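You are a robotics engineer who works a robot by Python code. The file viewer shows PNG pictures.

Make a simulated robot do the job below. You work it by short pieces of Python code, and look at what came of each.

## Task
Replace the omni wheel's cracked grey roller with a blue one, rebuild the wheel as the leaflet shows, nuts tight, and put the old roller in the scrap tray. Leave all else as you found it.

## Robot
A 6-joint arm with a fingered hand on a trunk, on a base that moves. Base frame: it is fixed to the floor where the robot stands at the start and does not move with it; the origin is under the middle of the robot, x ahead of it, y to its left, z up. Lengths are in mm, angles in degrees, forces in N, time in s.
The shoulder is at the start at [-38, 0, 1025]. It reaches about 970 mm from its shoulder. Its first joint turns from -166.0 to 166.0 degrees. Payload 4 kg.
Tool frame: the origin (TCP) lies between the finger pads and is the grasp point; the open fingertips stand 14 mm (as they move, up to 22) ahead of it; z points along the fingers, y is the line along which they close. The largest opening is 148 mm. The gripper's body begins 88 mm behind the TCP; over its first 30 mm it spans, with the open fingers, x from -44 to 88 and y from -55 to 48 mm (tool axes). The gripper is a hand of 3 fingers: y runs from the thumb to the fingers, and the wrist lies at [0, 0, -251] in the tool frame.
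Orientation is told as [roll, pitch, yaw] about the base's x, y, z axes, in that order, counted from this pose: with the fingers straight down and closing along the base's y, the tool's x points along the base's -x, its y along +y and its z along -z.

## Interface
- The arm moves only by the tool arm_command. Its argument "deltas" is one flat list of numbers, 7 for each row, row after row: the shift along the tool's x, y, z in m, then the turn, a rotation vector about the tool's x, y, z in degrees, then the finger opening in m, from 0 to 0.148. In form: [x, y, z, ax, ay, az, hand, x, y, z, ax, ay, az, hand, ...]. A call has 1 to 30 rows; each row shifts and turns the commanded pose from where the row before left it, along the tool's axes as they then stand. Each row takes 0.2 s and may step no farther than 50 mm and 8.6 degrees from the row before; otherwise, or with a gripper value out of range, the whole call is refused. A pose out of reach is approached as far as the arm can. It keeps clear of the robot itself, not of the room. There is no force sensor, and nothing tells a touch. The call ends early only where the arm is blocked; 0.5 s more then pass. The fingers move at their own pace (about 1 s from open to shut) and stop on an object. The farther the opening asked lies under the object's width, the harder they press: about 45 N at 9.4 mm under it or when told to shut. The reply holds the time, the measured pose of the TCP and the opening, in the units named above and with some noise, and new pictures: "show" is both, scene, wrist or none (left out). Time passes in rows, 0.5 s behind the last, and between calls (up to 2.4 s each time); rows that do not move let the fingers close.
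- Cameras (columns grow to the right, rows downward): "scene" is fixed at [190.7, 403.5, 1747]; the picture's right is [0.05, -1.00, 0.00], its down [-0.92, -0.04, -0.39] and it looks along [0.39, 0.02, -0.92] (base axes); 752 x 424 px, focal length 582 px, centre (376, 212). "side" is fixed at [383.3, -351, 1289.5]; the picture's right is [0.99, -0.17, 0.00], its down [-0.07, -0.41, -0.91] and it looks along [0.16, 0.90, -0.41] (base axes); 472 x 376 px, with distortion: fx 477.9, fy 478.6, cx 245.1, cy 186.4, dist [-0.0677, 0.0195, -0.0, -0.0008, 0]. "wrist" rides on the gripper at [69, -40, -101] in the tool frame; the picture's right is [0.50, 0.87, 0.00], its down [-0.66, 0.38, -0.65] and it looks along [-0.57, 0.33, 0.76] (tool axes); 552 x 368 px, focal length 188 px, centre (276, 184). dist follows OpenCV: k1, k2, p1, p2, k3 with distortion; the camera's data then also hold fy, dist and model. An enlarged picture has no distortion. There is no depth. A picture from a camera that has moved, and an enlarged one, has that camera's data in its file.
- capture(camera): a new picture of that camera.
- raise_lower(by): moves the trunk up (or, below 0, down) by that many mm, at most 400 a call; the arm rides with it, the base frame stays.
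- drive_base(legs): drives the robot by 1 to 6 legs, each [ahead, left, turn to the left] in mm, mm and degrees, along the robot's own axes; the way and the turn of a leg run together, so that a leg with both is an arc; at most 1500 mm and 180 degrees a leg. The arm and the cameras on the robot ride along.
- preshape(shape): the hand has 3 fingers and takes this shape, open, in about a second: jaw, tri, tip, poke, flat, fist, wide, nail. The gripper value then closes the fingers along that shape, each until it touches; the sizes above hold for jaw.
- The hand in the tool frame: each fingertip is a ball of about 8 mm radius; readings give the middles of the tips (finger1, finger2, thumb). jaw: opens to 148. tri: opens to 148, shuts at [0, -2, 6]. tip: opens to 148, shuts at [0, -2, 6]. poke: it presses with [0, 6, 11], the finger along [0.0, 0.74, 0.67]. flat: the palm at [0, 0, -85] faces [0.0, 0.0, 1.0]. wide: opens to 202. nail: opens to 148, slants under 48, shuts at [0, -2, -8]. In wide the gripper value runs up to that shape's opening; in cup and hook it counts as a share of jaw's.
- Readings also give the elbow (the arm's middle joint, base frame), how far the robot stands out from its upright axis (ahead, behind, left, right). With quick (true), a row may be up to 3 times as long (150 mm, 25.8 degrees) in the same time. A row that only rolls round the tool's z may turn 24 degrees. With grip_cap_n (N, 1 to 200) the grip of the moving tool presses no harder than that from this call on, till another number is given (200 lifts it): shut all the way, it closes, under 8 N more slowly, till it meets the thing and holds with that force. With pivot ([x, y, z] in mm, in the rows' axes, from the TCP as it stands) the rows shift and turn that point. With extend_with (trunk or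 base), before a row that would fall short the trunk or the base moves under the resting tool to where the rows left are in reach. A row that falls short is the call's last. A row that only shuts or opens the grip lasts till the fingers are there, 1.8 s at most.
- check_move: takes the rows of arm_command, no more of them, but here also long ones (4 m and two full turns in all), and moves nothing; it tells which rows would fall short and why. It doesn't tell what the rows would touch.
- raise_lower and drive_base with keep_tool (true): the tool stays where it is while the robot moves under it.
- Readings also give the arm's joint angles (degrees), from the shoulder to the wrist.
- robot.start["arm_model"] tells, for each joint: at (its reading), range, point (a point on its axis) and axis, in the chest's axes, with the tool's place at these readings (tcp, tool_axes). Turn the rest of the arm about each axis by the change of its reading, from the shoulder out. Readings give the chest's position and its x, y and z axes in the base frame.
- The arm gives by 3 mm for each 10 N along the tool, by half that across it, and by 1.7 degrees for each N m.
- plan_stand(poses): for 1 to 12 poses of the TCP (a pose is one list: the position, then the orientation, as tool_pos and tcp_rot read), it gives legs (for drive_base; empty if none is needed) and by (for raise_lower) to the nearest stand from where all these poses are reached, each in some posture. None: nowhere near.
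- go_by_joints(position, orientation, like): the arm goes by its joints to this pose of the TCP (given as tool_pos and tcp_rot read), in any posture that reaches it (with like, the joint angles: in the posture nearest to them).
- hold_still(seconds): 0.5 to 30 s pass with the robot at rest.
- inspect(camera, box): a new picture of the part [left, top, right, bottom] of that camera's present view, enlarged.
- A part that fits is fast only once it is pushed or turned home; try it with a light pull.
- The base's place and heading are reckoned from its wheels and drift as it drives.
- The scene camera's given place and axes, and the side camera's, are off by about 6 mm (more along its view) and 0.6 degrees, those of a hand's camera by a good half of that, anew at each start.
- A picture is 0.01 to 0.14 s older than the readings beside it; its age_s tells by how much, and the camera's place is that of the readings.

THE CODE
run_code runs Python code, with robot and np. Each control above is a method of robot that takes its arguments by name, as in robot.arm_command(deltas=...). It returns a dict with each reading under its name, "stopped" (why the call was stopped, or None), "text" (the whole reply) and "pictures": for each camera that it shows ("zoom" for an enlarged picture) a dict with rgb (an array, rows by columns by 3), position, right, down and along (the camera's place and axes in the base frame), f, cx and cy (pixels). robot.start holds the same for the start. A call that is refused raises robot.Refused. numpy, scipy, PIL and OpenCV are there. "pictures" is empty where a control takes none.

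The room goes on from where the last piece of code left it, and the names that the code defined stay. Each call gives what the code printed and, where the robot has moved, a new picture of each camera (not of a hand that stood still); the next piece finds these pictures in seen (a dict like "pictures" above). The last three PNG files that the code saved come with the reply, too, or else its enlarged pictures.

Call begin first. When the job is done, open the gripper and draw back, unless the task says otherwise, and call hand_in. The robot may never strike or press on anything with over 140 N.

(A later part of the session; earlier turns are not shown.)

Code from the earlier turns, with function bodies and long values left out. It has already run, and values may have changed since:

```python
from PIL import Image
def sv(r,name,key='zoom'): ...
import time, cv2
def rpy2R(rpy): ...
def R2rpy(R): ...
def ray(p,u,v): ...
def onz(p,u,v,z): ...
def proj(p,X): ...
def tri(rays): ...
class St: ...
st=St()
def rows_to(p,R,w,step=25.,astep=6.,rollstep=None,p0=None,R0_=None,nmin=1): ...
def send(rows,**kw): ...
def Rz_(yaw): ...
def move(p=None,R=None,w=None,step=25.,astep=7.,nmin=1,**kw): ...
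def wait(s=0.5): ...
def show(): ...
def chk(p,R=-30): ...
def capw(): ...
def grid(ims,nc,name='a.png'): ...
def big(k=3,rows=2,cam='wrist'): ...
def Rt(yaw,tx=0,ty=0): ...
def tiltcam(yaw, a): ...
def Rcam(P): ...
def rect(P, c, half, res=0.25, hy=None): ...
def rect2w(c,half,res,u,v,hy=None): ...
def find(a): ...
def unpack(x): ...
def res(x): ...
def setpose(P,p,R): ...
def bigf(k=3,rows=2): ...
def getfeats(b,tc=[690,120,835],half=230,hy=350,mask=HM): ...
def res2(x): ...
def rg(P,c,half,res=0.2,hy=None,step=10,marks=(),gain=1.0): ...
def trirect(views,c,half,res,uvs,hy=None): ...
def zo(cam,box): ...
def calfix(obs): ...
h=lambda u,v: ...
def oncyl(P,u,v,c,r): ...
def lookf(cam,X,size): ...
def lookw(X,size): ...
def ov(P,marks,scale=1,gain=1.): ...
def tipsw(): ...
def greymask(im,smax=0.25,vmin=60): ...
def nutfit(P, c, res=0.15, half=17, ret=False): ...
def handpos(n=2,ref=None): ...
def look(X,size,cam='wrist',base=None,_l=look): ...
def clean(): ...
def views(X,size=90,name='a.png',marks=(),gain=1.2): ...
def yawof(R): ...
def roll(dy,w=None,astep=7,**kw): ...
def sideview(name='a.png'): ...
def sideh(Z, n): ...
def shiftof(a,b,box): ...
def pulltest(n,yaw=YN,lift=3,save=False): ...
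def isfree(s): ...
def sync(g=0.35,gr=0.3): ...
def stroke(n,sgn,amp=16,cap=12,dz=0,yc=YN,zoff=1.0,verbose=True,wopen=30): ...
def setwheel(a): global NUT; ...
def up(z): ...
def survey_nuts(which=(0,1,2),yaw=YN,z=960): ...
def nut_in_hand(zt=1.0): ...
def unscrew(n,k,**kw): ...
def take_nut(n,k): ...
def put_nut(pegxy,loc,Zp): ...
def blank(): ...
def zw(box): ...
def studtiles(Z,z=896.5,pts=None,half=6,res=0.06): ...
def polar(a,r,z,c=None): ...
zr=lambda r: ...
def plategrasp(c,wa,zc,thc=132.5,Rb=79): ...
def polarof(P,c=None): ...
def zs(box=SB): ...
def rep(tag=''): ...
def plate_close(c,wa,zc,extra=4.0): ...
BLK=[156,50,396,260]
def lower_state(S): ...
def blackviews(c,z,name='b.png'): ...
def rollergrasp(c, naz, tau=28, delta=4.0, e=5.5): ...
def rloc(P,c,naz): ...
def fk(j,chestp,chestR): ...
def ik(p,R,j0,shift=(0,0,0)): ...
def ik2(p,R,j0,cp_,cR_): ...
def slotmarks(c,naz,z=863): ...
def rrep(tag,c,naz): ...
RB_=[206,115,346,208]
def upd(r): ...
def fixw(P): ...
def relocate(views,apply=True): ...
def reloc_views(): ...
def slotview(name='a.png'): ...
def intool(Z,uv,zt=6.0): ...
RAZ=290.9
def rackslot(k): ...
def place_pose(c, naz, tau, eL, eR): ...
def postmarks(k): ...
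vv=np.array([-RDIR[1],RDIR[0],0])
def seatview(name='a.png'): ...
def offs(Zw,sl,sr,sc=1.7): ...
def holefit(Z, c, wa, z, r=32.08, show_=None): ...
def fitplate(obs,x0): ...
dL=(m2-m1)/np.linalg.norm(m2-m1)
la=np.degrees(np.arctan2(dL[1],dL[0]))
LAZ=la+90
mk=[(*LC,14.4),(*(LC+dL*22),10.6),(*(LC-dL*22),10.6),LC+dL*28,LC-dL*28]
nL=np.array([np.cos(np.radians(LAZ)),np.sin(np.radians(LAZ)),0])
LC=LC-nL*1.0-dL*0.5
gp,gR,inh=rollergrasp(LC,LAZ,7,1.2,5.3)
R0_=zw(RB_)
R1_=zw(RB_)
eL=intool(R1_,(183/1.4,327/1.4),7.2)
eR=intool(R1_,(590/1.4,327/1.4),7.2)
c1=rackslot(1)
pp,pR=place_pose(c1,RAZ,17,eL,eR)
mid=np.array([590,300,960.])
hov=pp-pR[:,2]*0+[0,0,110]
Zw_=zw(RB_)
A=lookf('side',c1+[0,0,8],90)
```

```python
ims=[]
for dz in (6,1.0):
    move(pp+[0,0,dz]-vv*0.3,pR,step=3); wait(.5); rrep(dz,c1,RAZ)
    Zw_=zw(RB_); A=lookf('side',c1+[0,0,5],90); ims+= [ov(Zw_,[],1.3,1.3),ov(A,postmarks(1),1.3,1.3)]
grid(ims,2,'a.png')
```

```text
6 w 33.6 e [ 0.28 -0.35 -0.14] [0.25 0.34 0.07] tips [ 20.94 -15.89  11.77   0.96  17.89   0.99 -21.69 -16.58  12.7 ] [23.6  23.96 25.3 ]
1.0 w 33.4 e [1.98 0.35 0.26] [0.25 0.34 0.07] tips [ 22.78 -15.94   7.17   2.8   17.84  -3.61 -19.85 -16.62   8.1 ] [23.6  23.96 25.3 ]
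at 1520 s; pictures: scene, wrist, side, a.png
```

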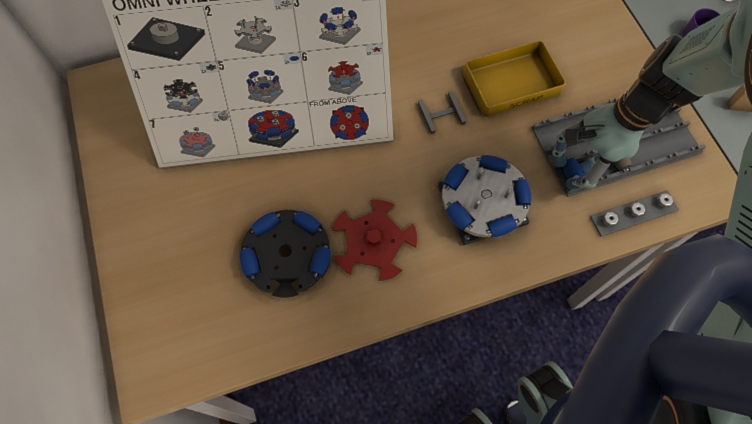

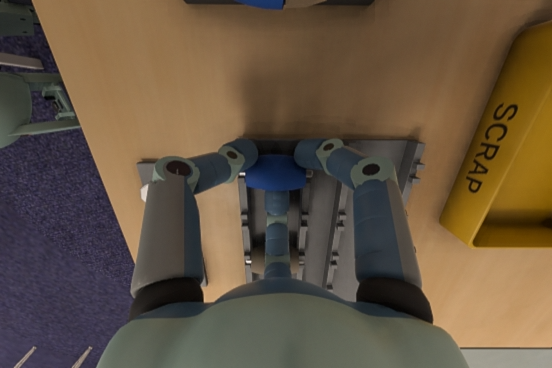

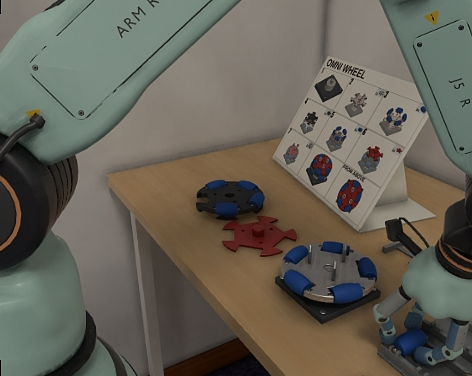

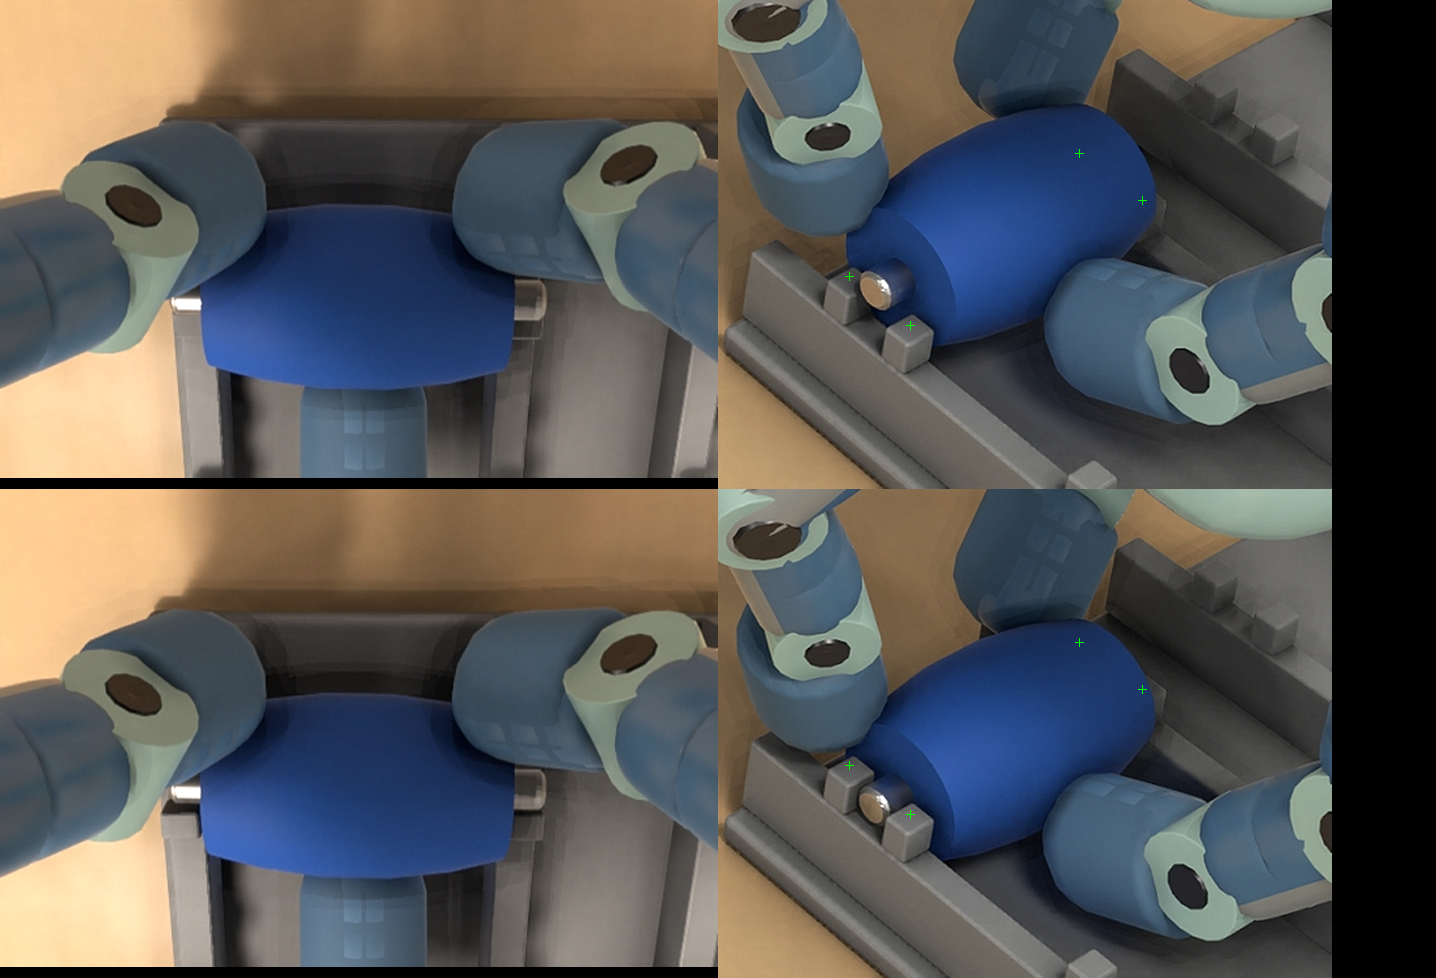

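```python
move(st.cp+[0,0,-1.0]); BPOSE=(st.cp.copy(),st.cR.copy())
move(w=46); wait(.5); rrep('open',c1,RAZ)
move(st.cp-st.cR[:,2]*12,step=4); move(st.cp-st.cR[:,2]*30,step=10)
Zw_=lookw(c1,100); A=lookf('side',c1+[0,0,5],90)
grid([ov(Zw_,postmarks(1),1.4,1.3),ov(A,postmarks(1),1.4,1.3)],2,'a.png')
```

```text
open w 46.2 e [ 0.78 -0.25  0.46] [0.25 0.34 0.07] tips [ 28.05 -20.78   8.31   1.24  25.4   -5.68 -24.69 -18.84   7.63] [32.   31.42 29.5 ]
at 1524 s; pictures: scene, wrist, side, a.png
```

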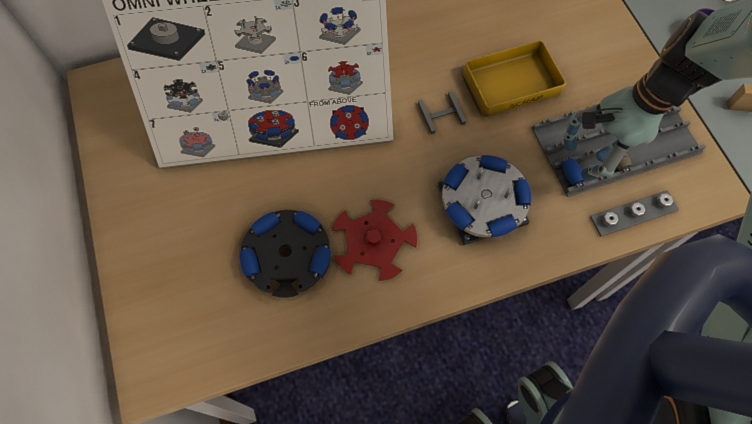

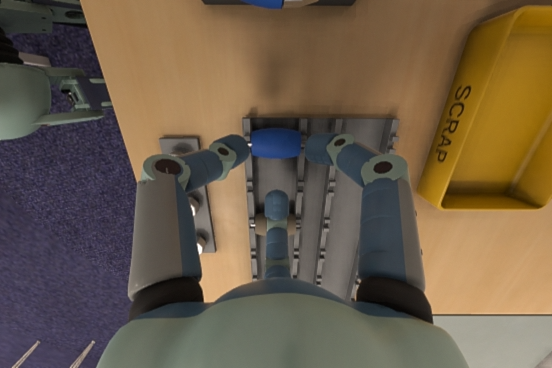

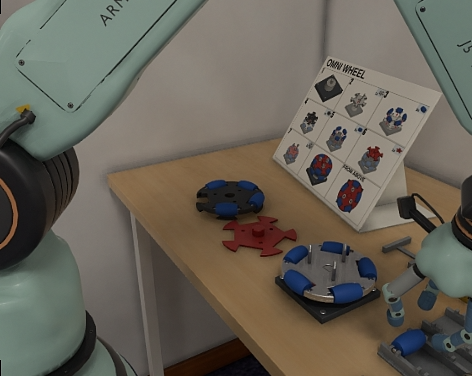

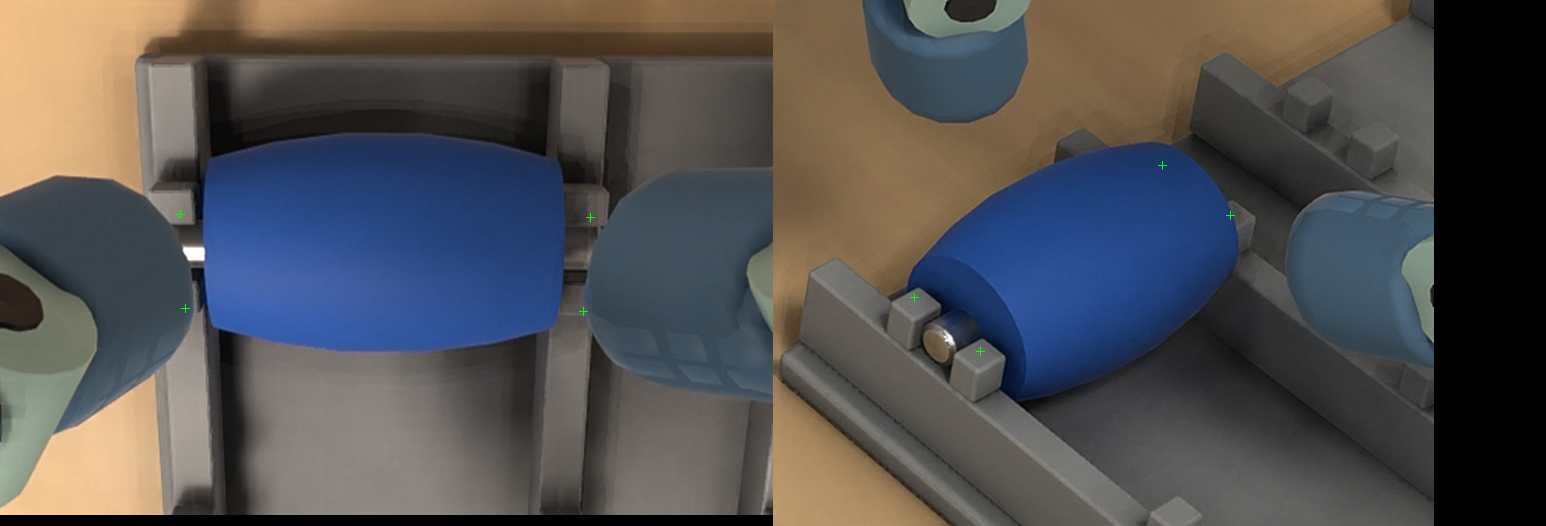

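```python
up(960)
BC=np.array([513,567.5,0.]); BA=39.5
move([600,300,970],-90,w=148,step=25)
def pocketgrasp(c,wa,zc,th=115.,Rb=78.7):
    az=wa+144; u=np.array([np.cos(np.radians(az)),np.sin(np.radians(az)),0])
    x0=Rb*np.cos(np.radians(th))+Rb*np.sin(np.radians(th))/np.tan(np.radians(60))
    return np.array([c[0],c[1],zc+5.8])+u*x0,Rz_(az+90-360),x0
gp,gR,x0=pocketgrasp(BC,BA,835); print(gp,x0)
move(gp+[0,0,100],gR,step=25)
r=robot.preshape(shape='wide'); upd(r); st.cw=202
move(gp+[0,0,40],gR,w=168,step=20); wait(.7); sync()
print(st.tips)
Z=lookw(np.array([513,567.5,842]),130)
out,cb,ab,ims=holefit(Z,BC,BA,842)
grid(ims,3,'a.png')
Z2=lookw(np.array([513,567.5,842]),230)
Image.fromarray(rg(Z2,[513,567.5,842],100,0.22,gain=1.6,marks=[(*polar(ab+144+t,78.7,835,cb),8) for t in(115,-115)]+[(*polar(ab+144,54,835,cb),8)])).save('b.png')
```

```text
[505.09 567.02 840.8 ] 7.920272227889541
[[ 79.7  45.8   0.2]
 [-78.3  45.6  -0.2]
 [  0.2 -92.3  -0.2]]
holes centre [512.55 567.38 842.  ] angles [39.59 39.55 39.67] radii [31.82 31.88 31.87]
at 1533 s; pictures: scene, wrist, side, a.png, b.png
```

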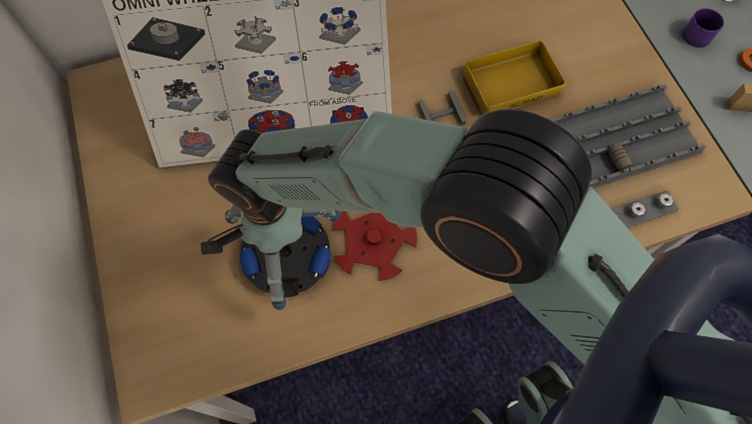

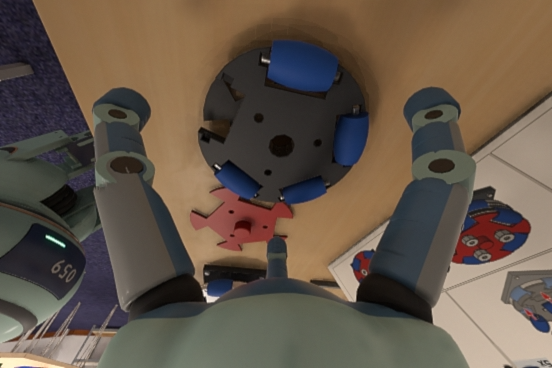

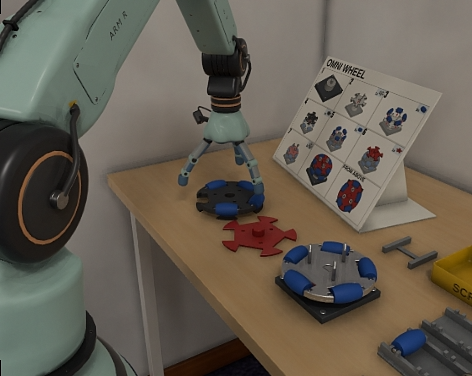

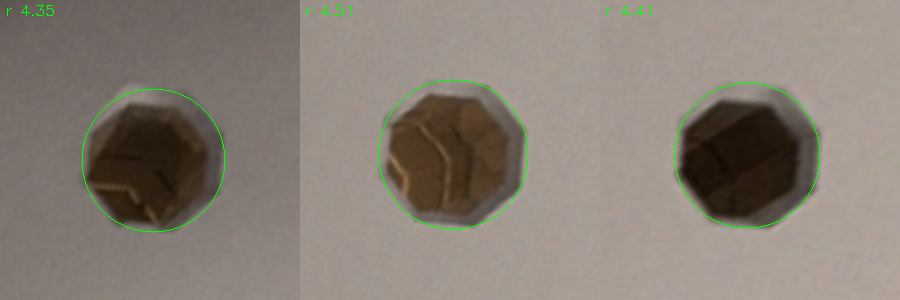

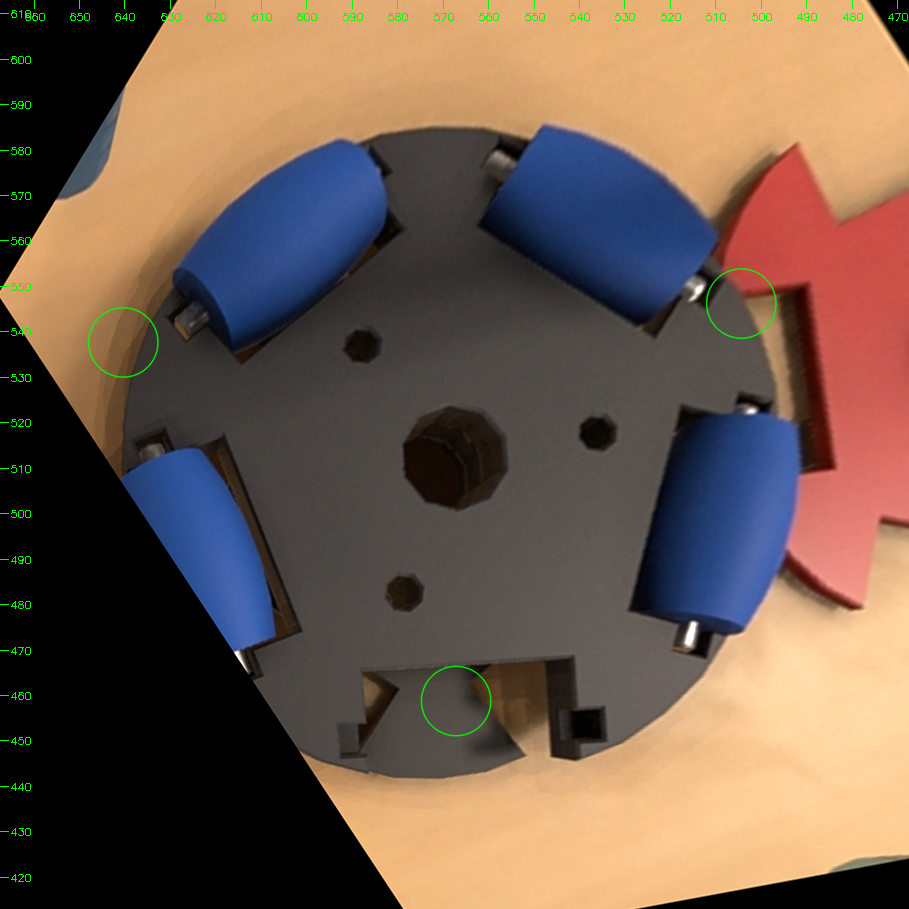

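```python
BC=cb*[1,1,0]; BA=ab; st.pc=BC
gp,gR,x0=pocketgrasp(BC,BA,835)
move(gp,gR,step=8); wait(.5); sync(.3); move(gp,gR); rep('at')
print('want',BA+144+115-360,BA+144+245-360,BA+144)
Ba=zw(BLK)
move(w=0,grip_cap_n=1); rep('c1'); wait(1.0); rep('c1')
Bb=zw(BLK); grid([ov(Ba,[],1.4,1.5),ov(Bb,[],1.4,1.5)],2,'a.png')
Image.fromarray(ov(lookf('side',np.array([505,567,840.]),200),[],2,1.4)).save('b.png')
```

```text
at w 167.5 e [ 0.15 -0.49  1.13] [-0.09 -0.11 -0.12] tips [ 67.84  87.83 841.67 299.11  87.41 842.35 183.66 100.1  841.97] [91.92 90.61 92.3 ]
want -61.397550346144556 68.60244965385544 183.60244965385544
c1 w 147.0 e [ 0.85 -0.29  0.93] [-0.09 -0.11 -0.12] tips [ 67.9   80.42 836.48 298.4   82.88 838.24 183.32  83.78 835.5 ] [84.03 85.78 76.7 ]
c1 w 147.0 e [ 0.85 -0.29  0.93] [-0.09 -0.11 -0.12] tips [ 67.9   80.42 836.48 298.4   82.88 838.24 183.32  83.78 835.5 ] [84.03 85.78 76.7 ]
at 1543 s; pictures: scene, wrist, side, a.png, b.png
```

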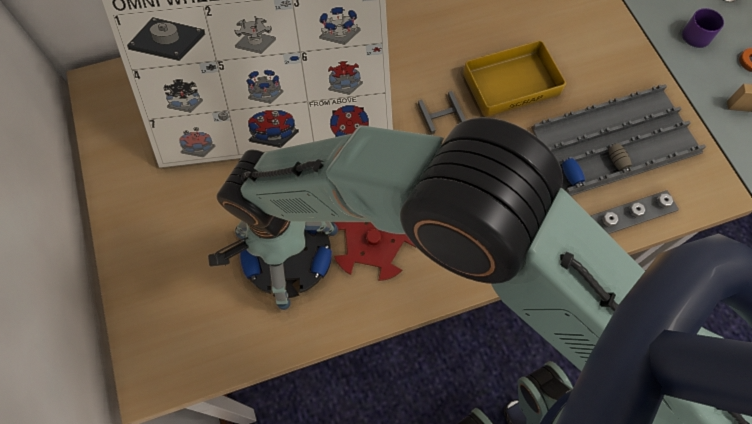

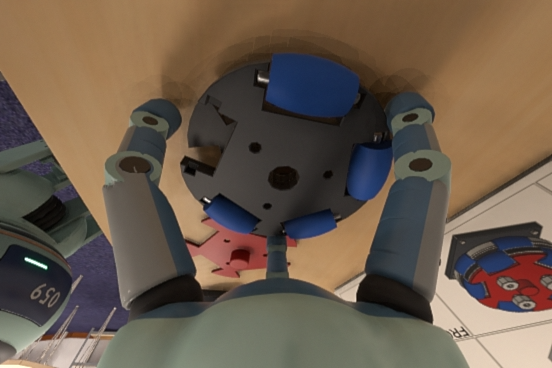

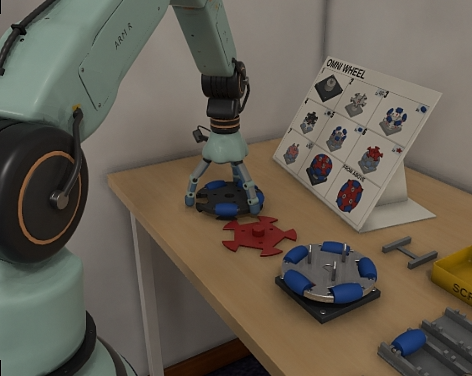

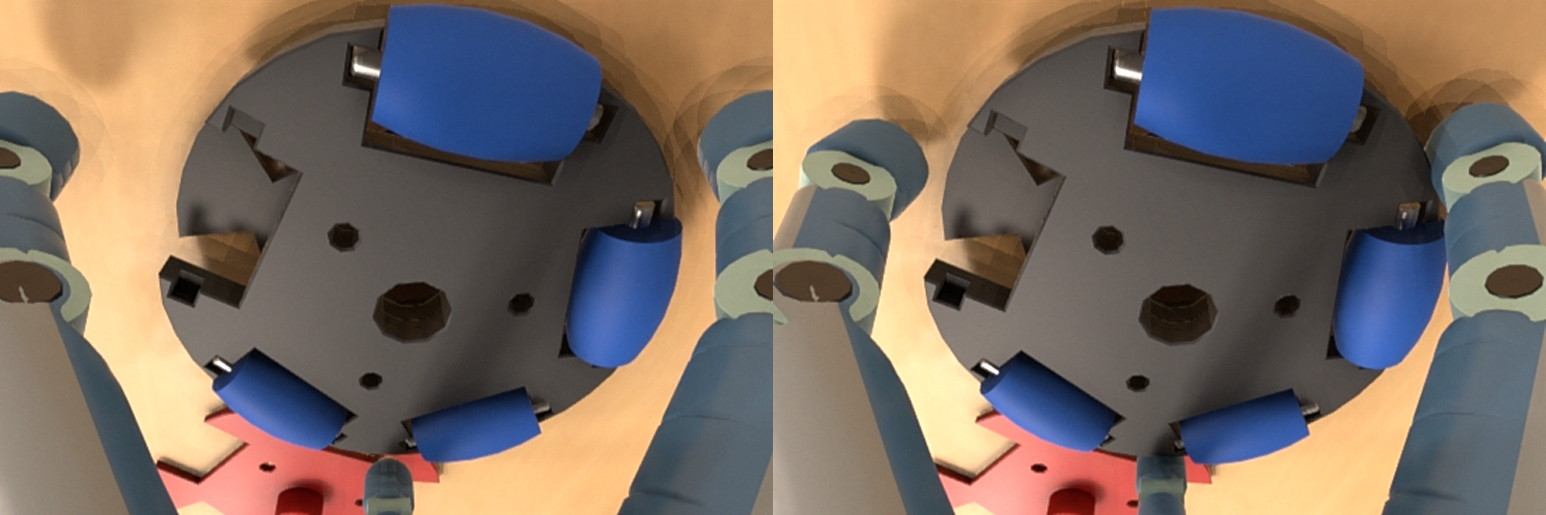

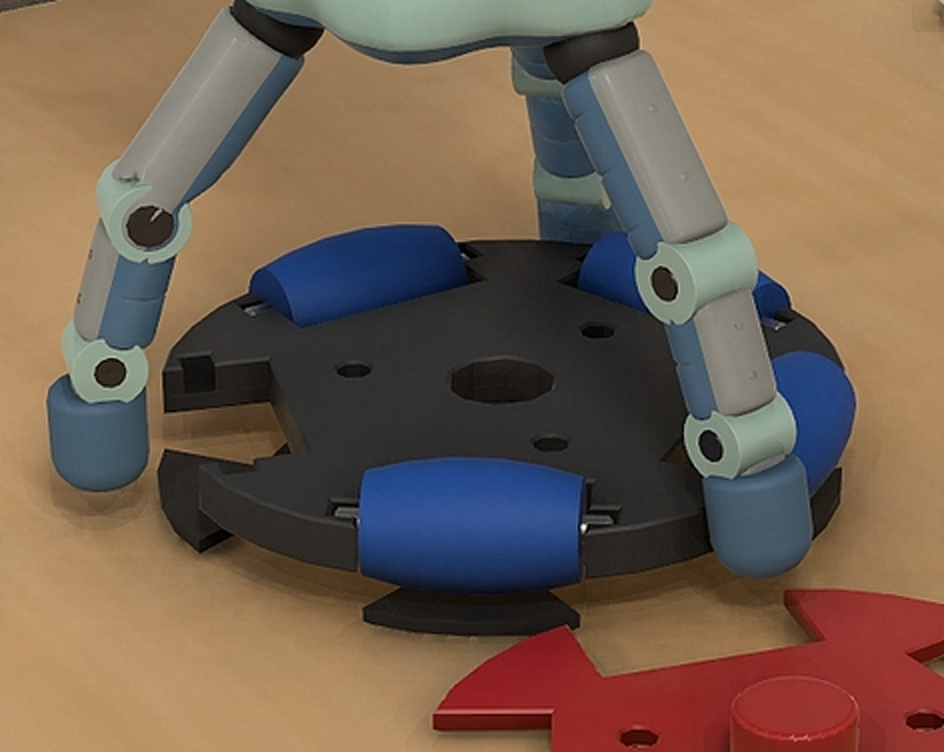

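```python
def pslide(B,ref=None,box=(240,190,345,255)):
    ref=Ba if ref is None else ref
    return shiftof(ref['rgb'],B['rgb'],box)
for cap in (2,3,4,5):
    move(w=0,grip_cap_n=cap); wait(.5); Bb=zw(BLK); rep(cap); s=pslide(Bb); print('   shift px',s)
    if abs(s[0])>20: break
grid([ov(Ba,[],1.4,1.5),ov(Bb,[],1.4,1.5)],2,'a.png')
```

```text
2 w 146.8 e [ 0.85 -0.19  0.93] [-0.19 -0.11 -0.12] tips [ 68.23  79.3  836.65 299.34  80.99 836.46 183.26  81.67 833.8 ] [82.81 84.07 74.6 ]
   shift px (-6, 1, 1.0)
3 w 145.3 e [ 0.85 -0.19  1.03] [-0.09 -0.11 -0.12] tips [ 69.3   79.18 836.68 298.51  80.2  836.83 183.82  80.57 834.81] [82.56 83.2  73.5 ]
   shift px (-8, 0, 1.0)
4 w 143.8 e [ 0.85 -0.19  1.13] [-0.19 -0.21 -0.12] tips [ 69.3   79.17 836.72 297.28  80.63 836.73 183.83  79.46 834.48] [82.56 83.49 72.4 ]
   shift px (-9, -1, 1.0)
5 w 143.4 e [ 0.95 -0.09  1.33] [-0.19 -0.21 -0.12] tips [ 69.27  77.65 835.92 297.88  79.04 837.32 183.62  77.45 834.39] [80.91 82.   70.5 ]
   shift px (-10, -2, 1.0)
at 1549 s; pictures: scene, wrist, side, a.png
```

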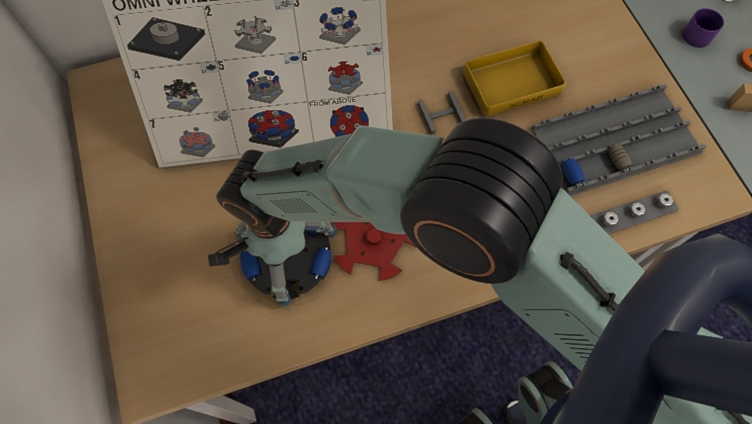

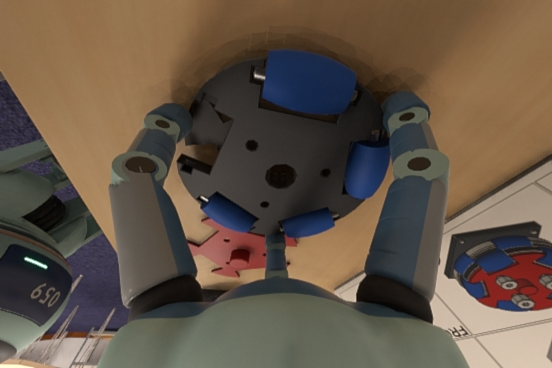

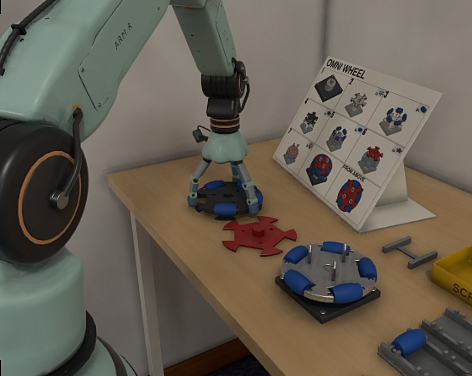

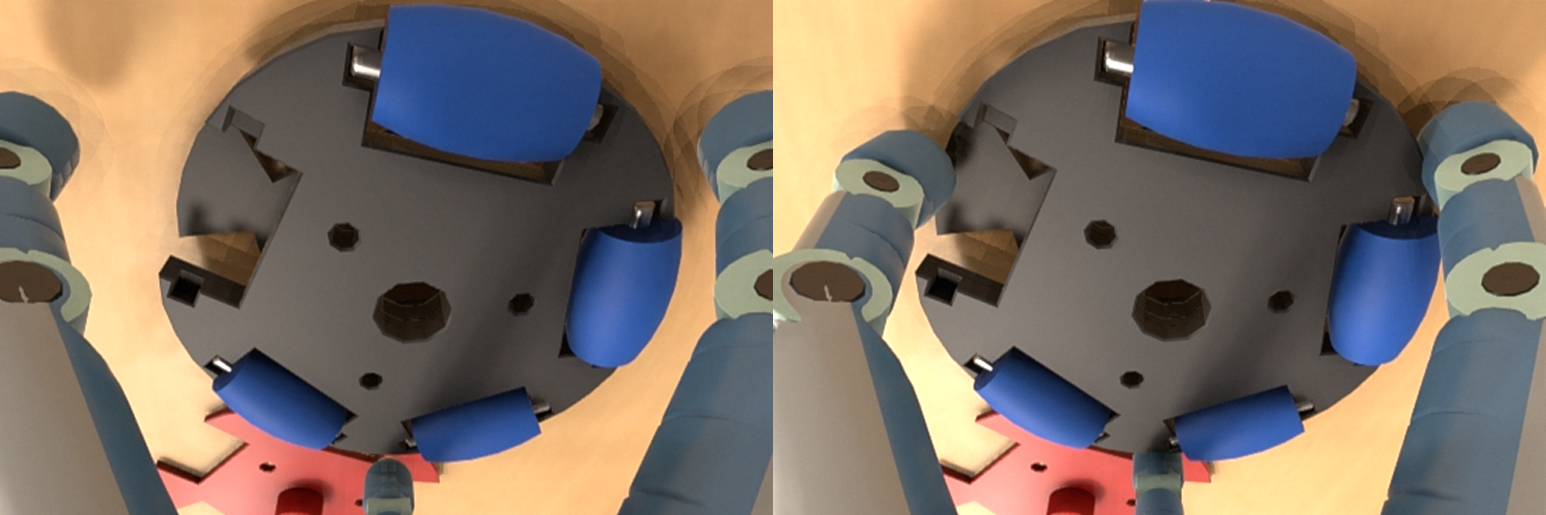

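```python
import io,contextlib
def pstate(tag,z=None):
    global BC,BA
    z=st.p[2]+0.2 if z is None else z
    Z=lookw(np.array([BC[0],BC[1],z]),130)
    with contextlib.redirect_stdout(io.StringIO()): out,cb,ab,ims=holefit(Z,BC,BA,z)
    BC=cb*[1,1,0]; BA=ab; T=polarof(tipsw(),BC); T[:,0]=(T[:,0]-BA-144+180)%360-180
    print(tag,'c',BC[:2],'a %.1f'%BA,'rad',np.linalg.norm(out-cb,axis=1).round(1),'tips',T.ravel().round(1),'r',np.linalg.norm(st.tips[:,:2],axis=1).round(1),'w',st.w,'e',(st.p-st.cp).round(1))
    return T,Z
BC=BC+[-3.5,-0.5,0]
T,Z=pstate(5,842)
for cap in (7,9,12,15,18):
    move(w=0,grip_cap_n=cap); wait(.5); T,Z=pstate(cap,842)
    if max(abs(T[0,0]),abs(T[1,0]))>120: break
Bb=zw(BLK); grid([ov(Bb,[],1.6,1.5)],1,'a.png')
```

```text
5 c [509.11 565.92] a 39.8 rad [32.  32.  32.1] tips [-116.5   80.3  835.9  116.8   79.4  837.3   -1.2   73.9  834.4] r [80.9 82.  70.5] w 143.4 e [ 1.  -0.1  1.3]
7 c [506.46 565.96] a 39.7 rad [31.9 31.8 31.9] tips [-116.8   79.1  835.5  117.4   79.8  835.3   -0.3   68.9  832.9] r [79.9 80.5 67.2] w 141.1 e [ 0.1 -1.1  0.5]
9 c [501.63 566.58] a 37.0 rad [39.3 35.4 32.7] tips [-118.5   74.9  832.6  122.4   75.8  832.8    2.1   59.8  832.5] r [74.2 73.5 62.8] w 135.4 e [ 0.1 -1.1  0.4]
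at 1554 s; pictures: scene, wrist, side, a.png
```

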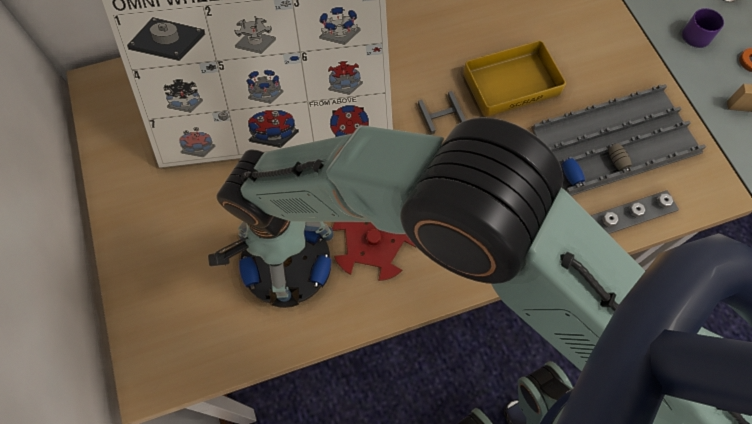

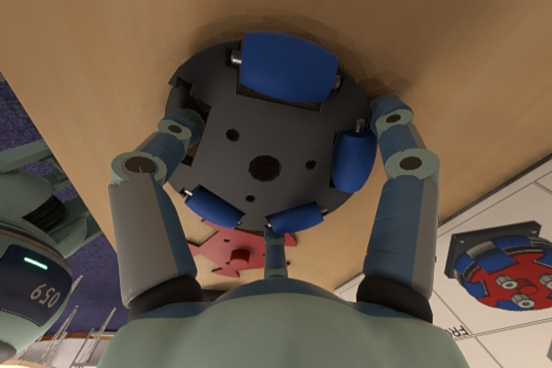

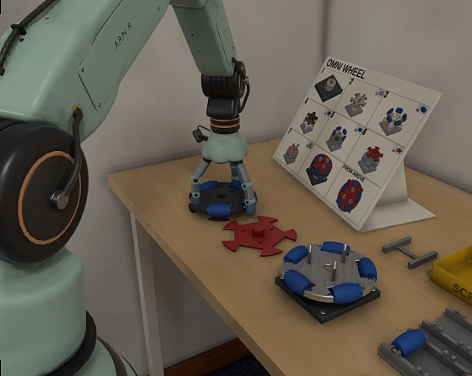

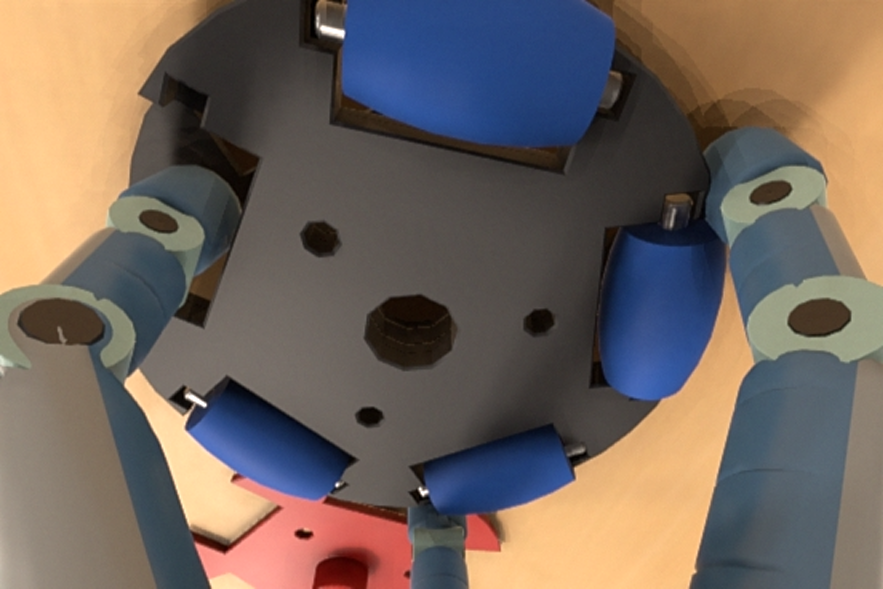

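```python
W=np.array([(539,322),(321,238),(370,416),(411,331)])/1.6
x,(X,Rp),f=fitplate([(Bb,W)],[498,566,843,0,0,39]); print(x,f.round(1),Rp[:,2])
BC=np.array([x[0],x[1],0]); BA=x[5]; T=polarof(tipsw(),BC); T[:,0]=(T[:,0]-BA-144+180)%360-180; print(T, st.tips)
Image.fromarray(ov(lookf('side',np.array([500,567,840.]),200),[],2,1.4)).save('b.png')
Image.fromarray(ov(lookf('scene',np.array([500,567,840.]),200),[],1.5,1.4)).save('a.png')
```

```text
[495.61 564.63 840.11  -0.11  -0.78  39.65] [-0.1 -0.3  0.  -0.4  0.1 -0.3  0.   1.1] [-0.01  0.    1.  ]
[[-124.35   79.53  832.64]
 [ 124.28   77.74  832.77]
 [  -2.3    53.66  832.51]] [[ 65.2  35.5   8.6]
 [-64.7  34.8   8.7]
 [  1.4 -62.8   8.5]]
at 1554 s; pictures: b.png, a.png
```

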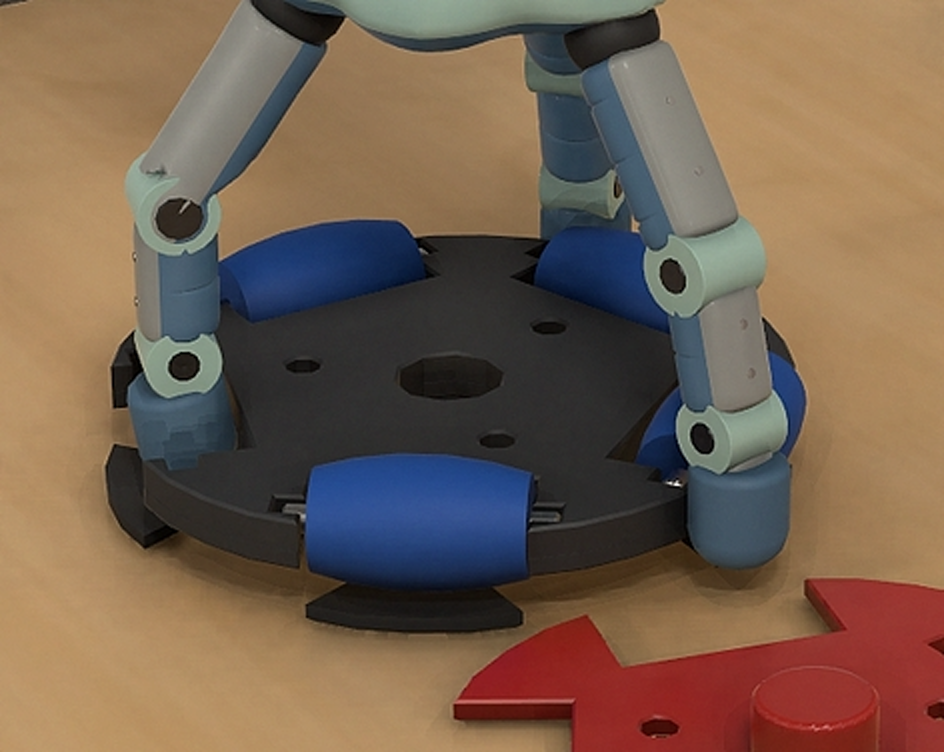

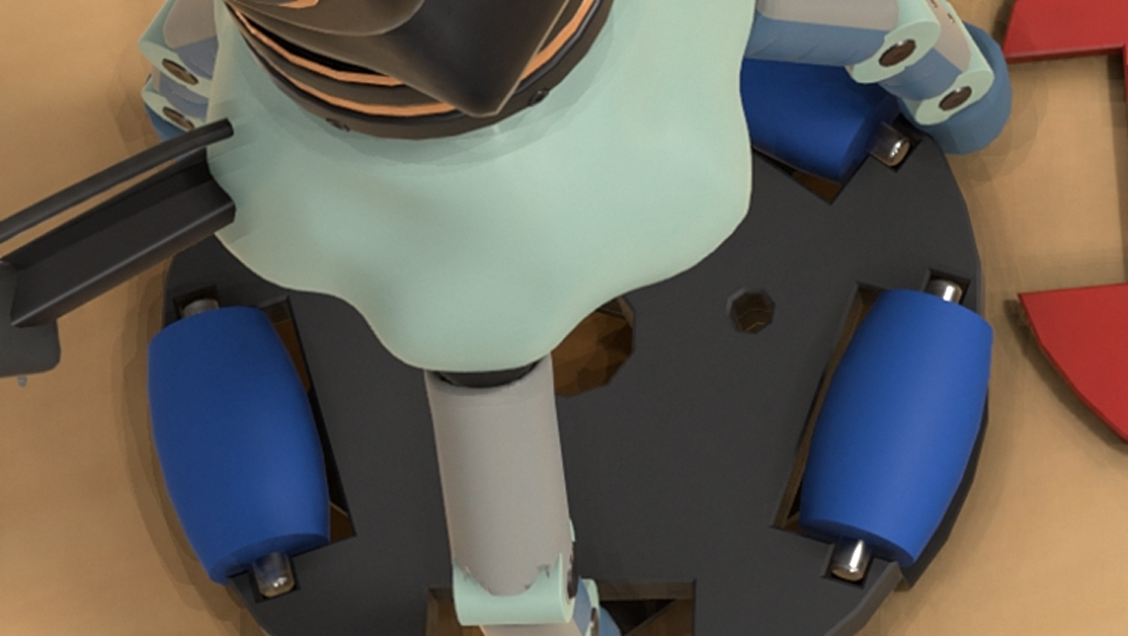

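```python
Bref=zw(BLK)
def hshift(B,ref=None):
    ref=Bref if ref is None else ref
    o=[]
    for (u,v) in HP:
        u=int(u);v=int(v); box=(u-18,v-16,u+18,v+16); x0,y0,x1,y1=box; g=lambda im:cv2.GaussianBlur(im,(0,0),1.0).astype(np.float32)
        T_=g(ref['rgb'])[y0:y1,x0:x1]; m=25; I=g(B['rgb'])[y0-m:y1+m,x0-m:x1+m]; r=cv2.matchTemplate(I,T_,cv2.TM_CCOEFF_NORMED); _,mx,_,(a,b)=cv2.minMaxLoc(r)
        da=db=0
        if 0<a<2*m and 0<b<2*m:
            da=0.5*(r[b,a-1]-r[b,a+1])/(r[b,a-1]-2*r[b,a]+r[b,a+1]); db=0.5*(r[b-1,a]-r[b+1,a])/(r[b-1,a]-2*r[b,a]+r[b+1,a])
        o.append((a+da-m,b+db-m))
    return np.array(o).round(1)
HP=W[:3]
for cap in (12,16,21,28):
    move(w=0,grip_cap_n=cap); wait(.5); Bb=zw(BLK); s=hshift(Bb); print(cap,s.ravel(),st.tips.ravel(),st.w,(st.p-st.cp).round(1))
    if abs(s).max()>5: break
grid([ov(Bref,[],1.4,1.5),ov(Bb,[],1.4,1.5)],2,'a.png')
```

```text
12 [-1.6 -1.2 -1.5 -1.6 -1.  -1.3] [ 64.8  33.7   7.9 -65.7  33.8   8.1  -0.4 -61.3   8.4] 134.0 [-0.  -0.7  1.3]
16 [-2.2 -1.2 -2.2 -1.8 -1.7 -1.3] [ 63.6  35.    8.2 -65.7  33.8   8.1  -0.4 -61.3   8.4] 132.9 [-0.  -0.7  1.2]
21 [-2.1 -1.2 -2.1 -1.7 -1.5 -1.2] [ 63.6  33.    9.1 -63.5  33.8   8.5   0.  -61.4   8.1] 132.8 [-0.1 -0.7  1.2]
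28 [-2.4 -1.4 -2.4 -1.9 -1.8 -1.4] [ 63.6  33.    9.1 -64.3  34.5   8.6   0.  -61.4   8.1] 131.8 [-0.  -0.7  1.3]
at 1558 s; pictures: scene, wrist, side, a.png
```

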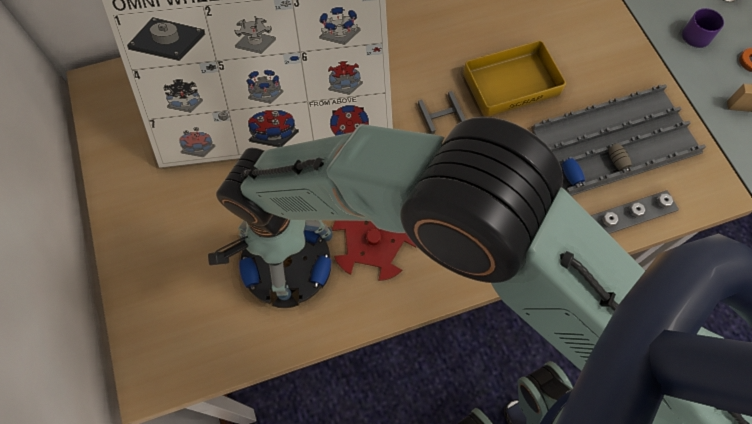

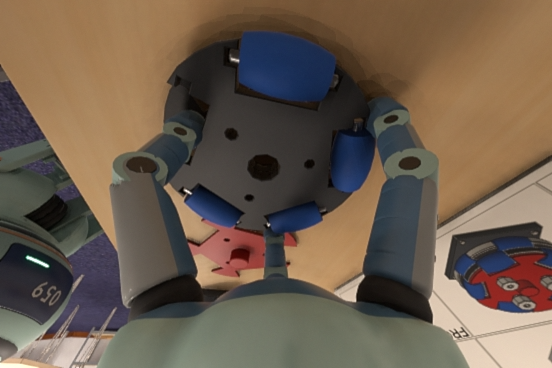

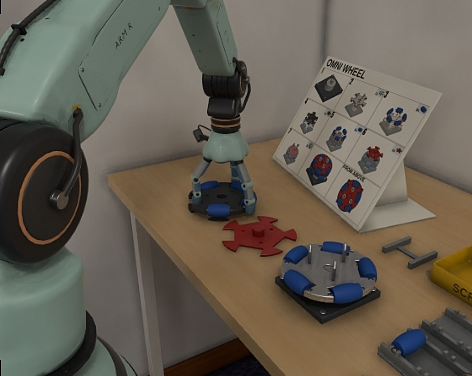

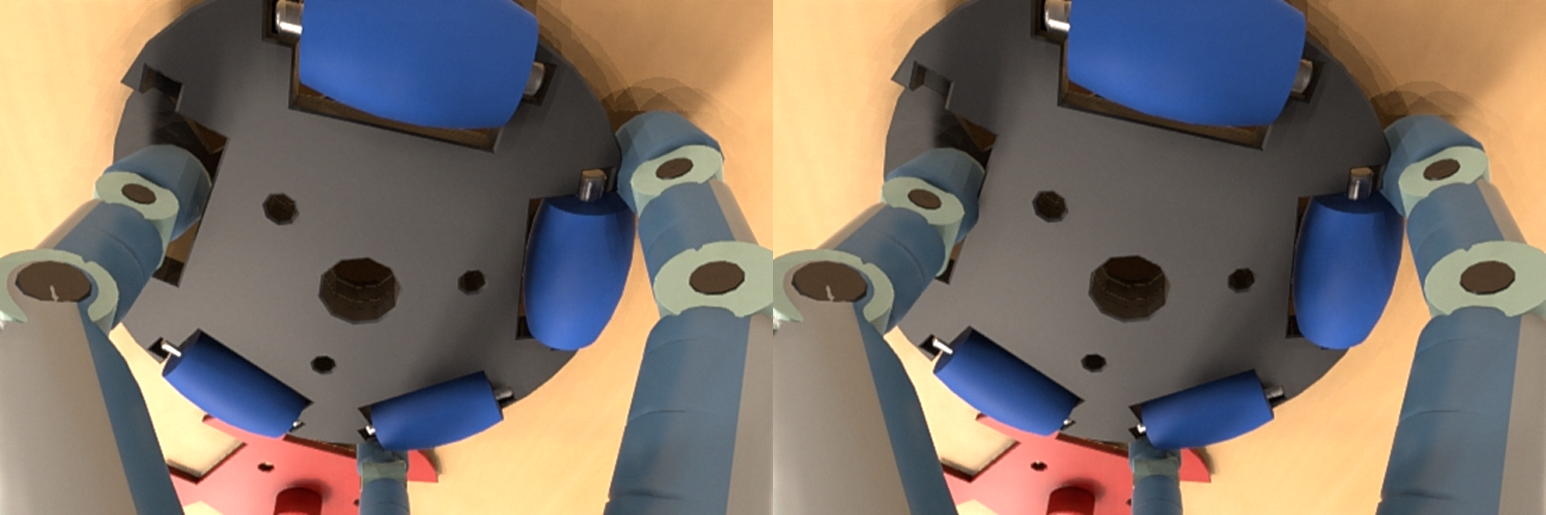

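```python
Bref=zw(BLK); z00=st.cp[2]
for k in range(5):
    move(st.cp+[0,0,1.5]); Bb=zw(BLK); s=hshift(Bb); print(k,s.ravel(),st.tips.ravel(),st.w,(st.p-st.cp).round(1))
    if abs(s).max()>3.5: print('SLIP'); break
else:
    for k in range(2):
        wait(4); Bb=zw(BLK); s=hshift(Bb); print('hold',s.ravel(),st.w,(st.p-st.cp).round(1))
Image.fromarray(ov(lookf('side',np.array([497,567,840.]),200),[],2,1.4)).save('b.png')
```

```text
0 [-0.9 -0.4 -0.5 -0.5 -0.6 -0.6] [ 63.2  32.9   9.4 -64.3  34.5   8.6   0.  -61.4   8.1] 131.7 [-0.2 -1.1  0.5]
1 [-0.9 -0.6 -0.6 -0.9 -0.6 -0.9] [ 63.2  32.9   9.4 -64.3  34.5   8.6   0.  -61.4   8.1] 131.5 [ 0.3  0.5 -0.3]
2 [-0.9 -0.6 -0.6 -0.9 -0.6 -0.9] [ 63.2  32.9   9.4 -64.3  34.5   8.6   0.  -61.4   8.1] 131.5 [ 0.4 -0.4 -0.2]
3 [-0.9 -0.7 -0.6 -0.9 -0.7 -0.9] [ 63.2  32.9   9.4 -64.3  34.5   8.6   0.  -61.4   8.1] 131.5 [-0.3 -1.1 -0.7]
4 [-0.9 -0.6 -0.6 -0.9 -0.7 -0.9] [ 63.2  32.9   9.4 -64.3  34.5   8.6   0.  -61.4   8.1] 131.5 [-0.5 -0.9 -1.3]
hold [-1.1 -0.9 -0.9 -1.  -0.7 -1. ] 131.5 [-0.4 -0.8 -1.3]
hold [-0.7 -0.3 -0.3 -0.2 -0.4 -0.5] 130.9 [-0.4 -0.8 -1.3]
at 1569 s; pictures: scene, wrist, side, b.png
```

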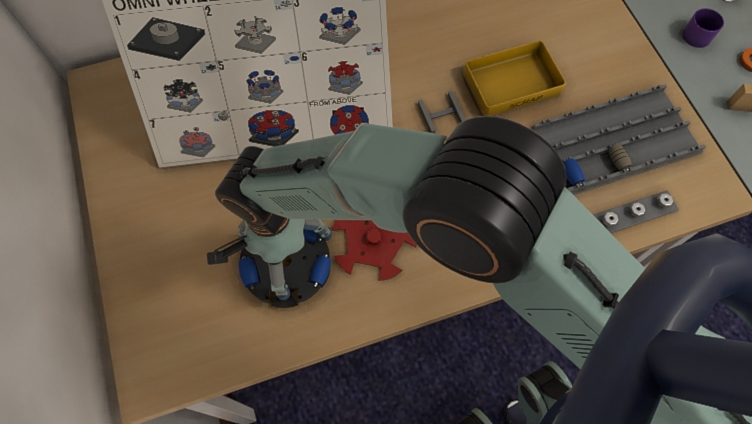

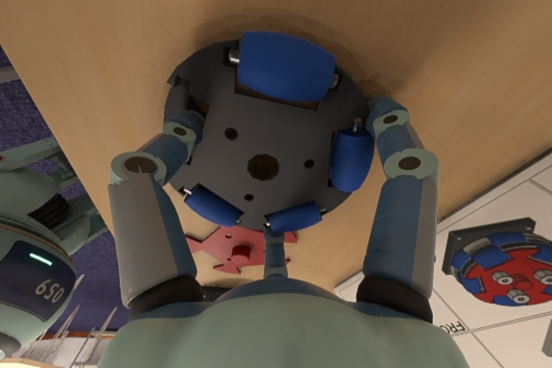

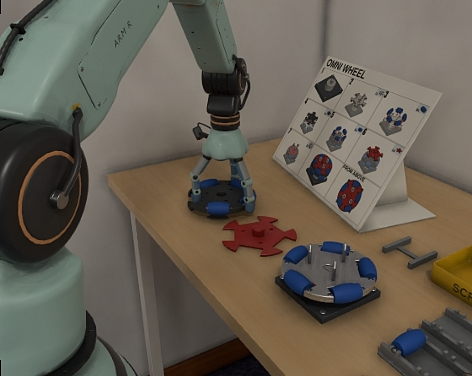

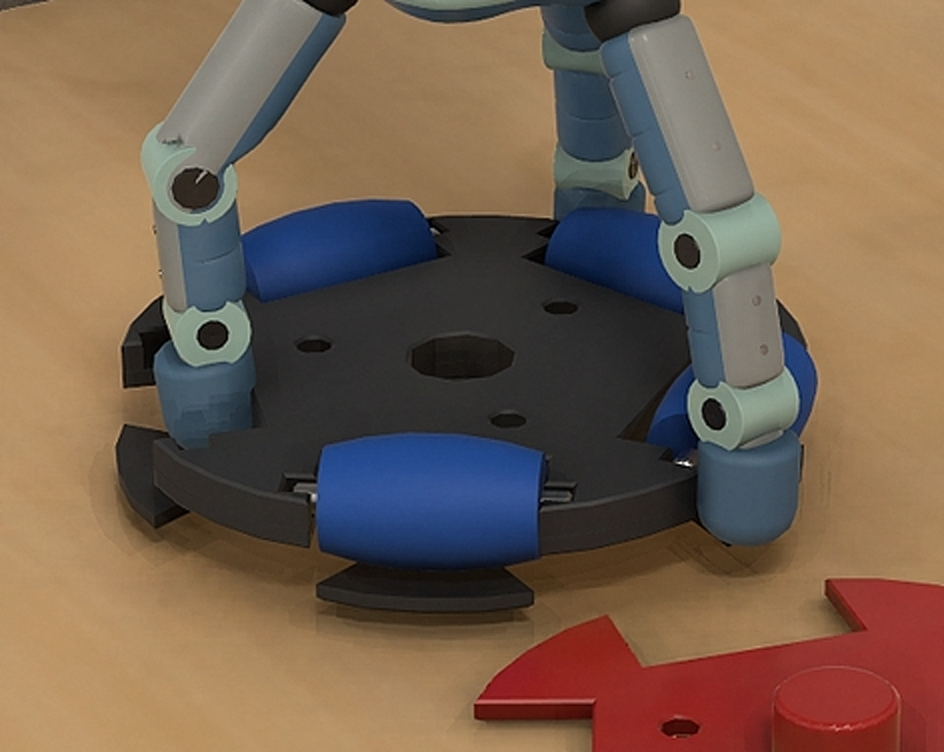

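```python
p0=st.cp.copy()
for d in ([-12,0,2],[0,12,2],[0,0,2]):
    move(p0+d,step=12)
Bb=zw(BLK); print(hshift(Bb).ravel(),st.w)
wait(.5)
zt=st.p[2]-0.4
Z=lookw(np.array([495,565,zt]),125)
out,cb,ab,ims=holefit(Z,np.array([495,564.5,0]),39.65,zt)
ims.append(cv2.resize(rg(Z,cb,15,0.1,step=0,gain=2.,marks=[(*cb,11.3)]),(300,300)))
for k in range(3): ims.append(rg(Z,polar(ab+120*k,32.08,zt,cb),9,0.06,step=0,gain=2.,marks=[(*polar(ab+120*k,32.08,zt,cb),4.4),polar(ab+120*k,32.08,zt,cb)]))
grid(ims,4,'a.png')
PIN=Z['hR'].T@(cb-Z['hp']); print(PIN, ab-yawof(Z['hR']) if True else 0, Z['hR'].round(4))
```

```text
[-0.9 -0.4 -0.8 -0.1 -0.5 -0.4] 130.4
holes centre [494.45 565.56 849.53] angles [39.5  39.65 39.55] radii [31.98 31.97 31.9 ]
[ -0.62 -10.45   0.49] 126.18193999010495 [[-0.06  1.   -0.01]
 [ 1.    0.06  0.  ]
 [ 0.   -0.01 -1.  ]]
at 1572 s; pictures: scene, wrist, side, a.png
```

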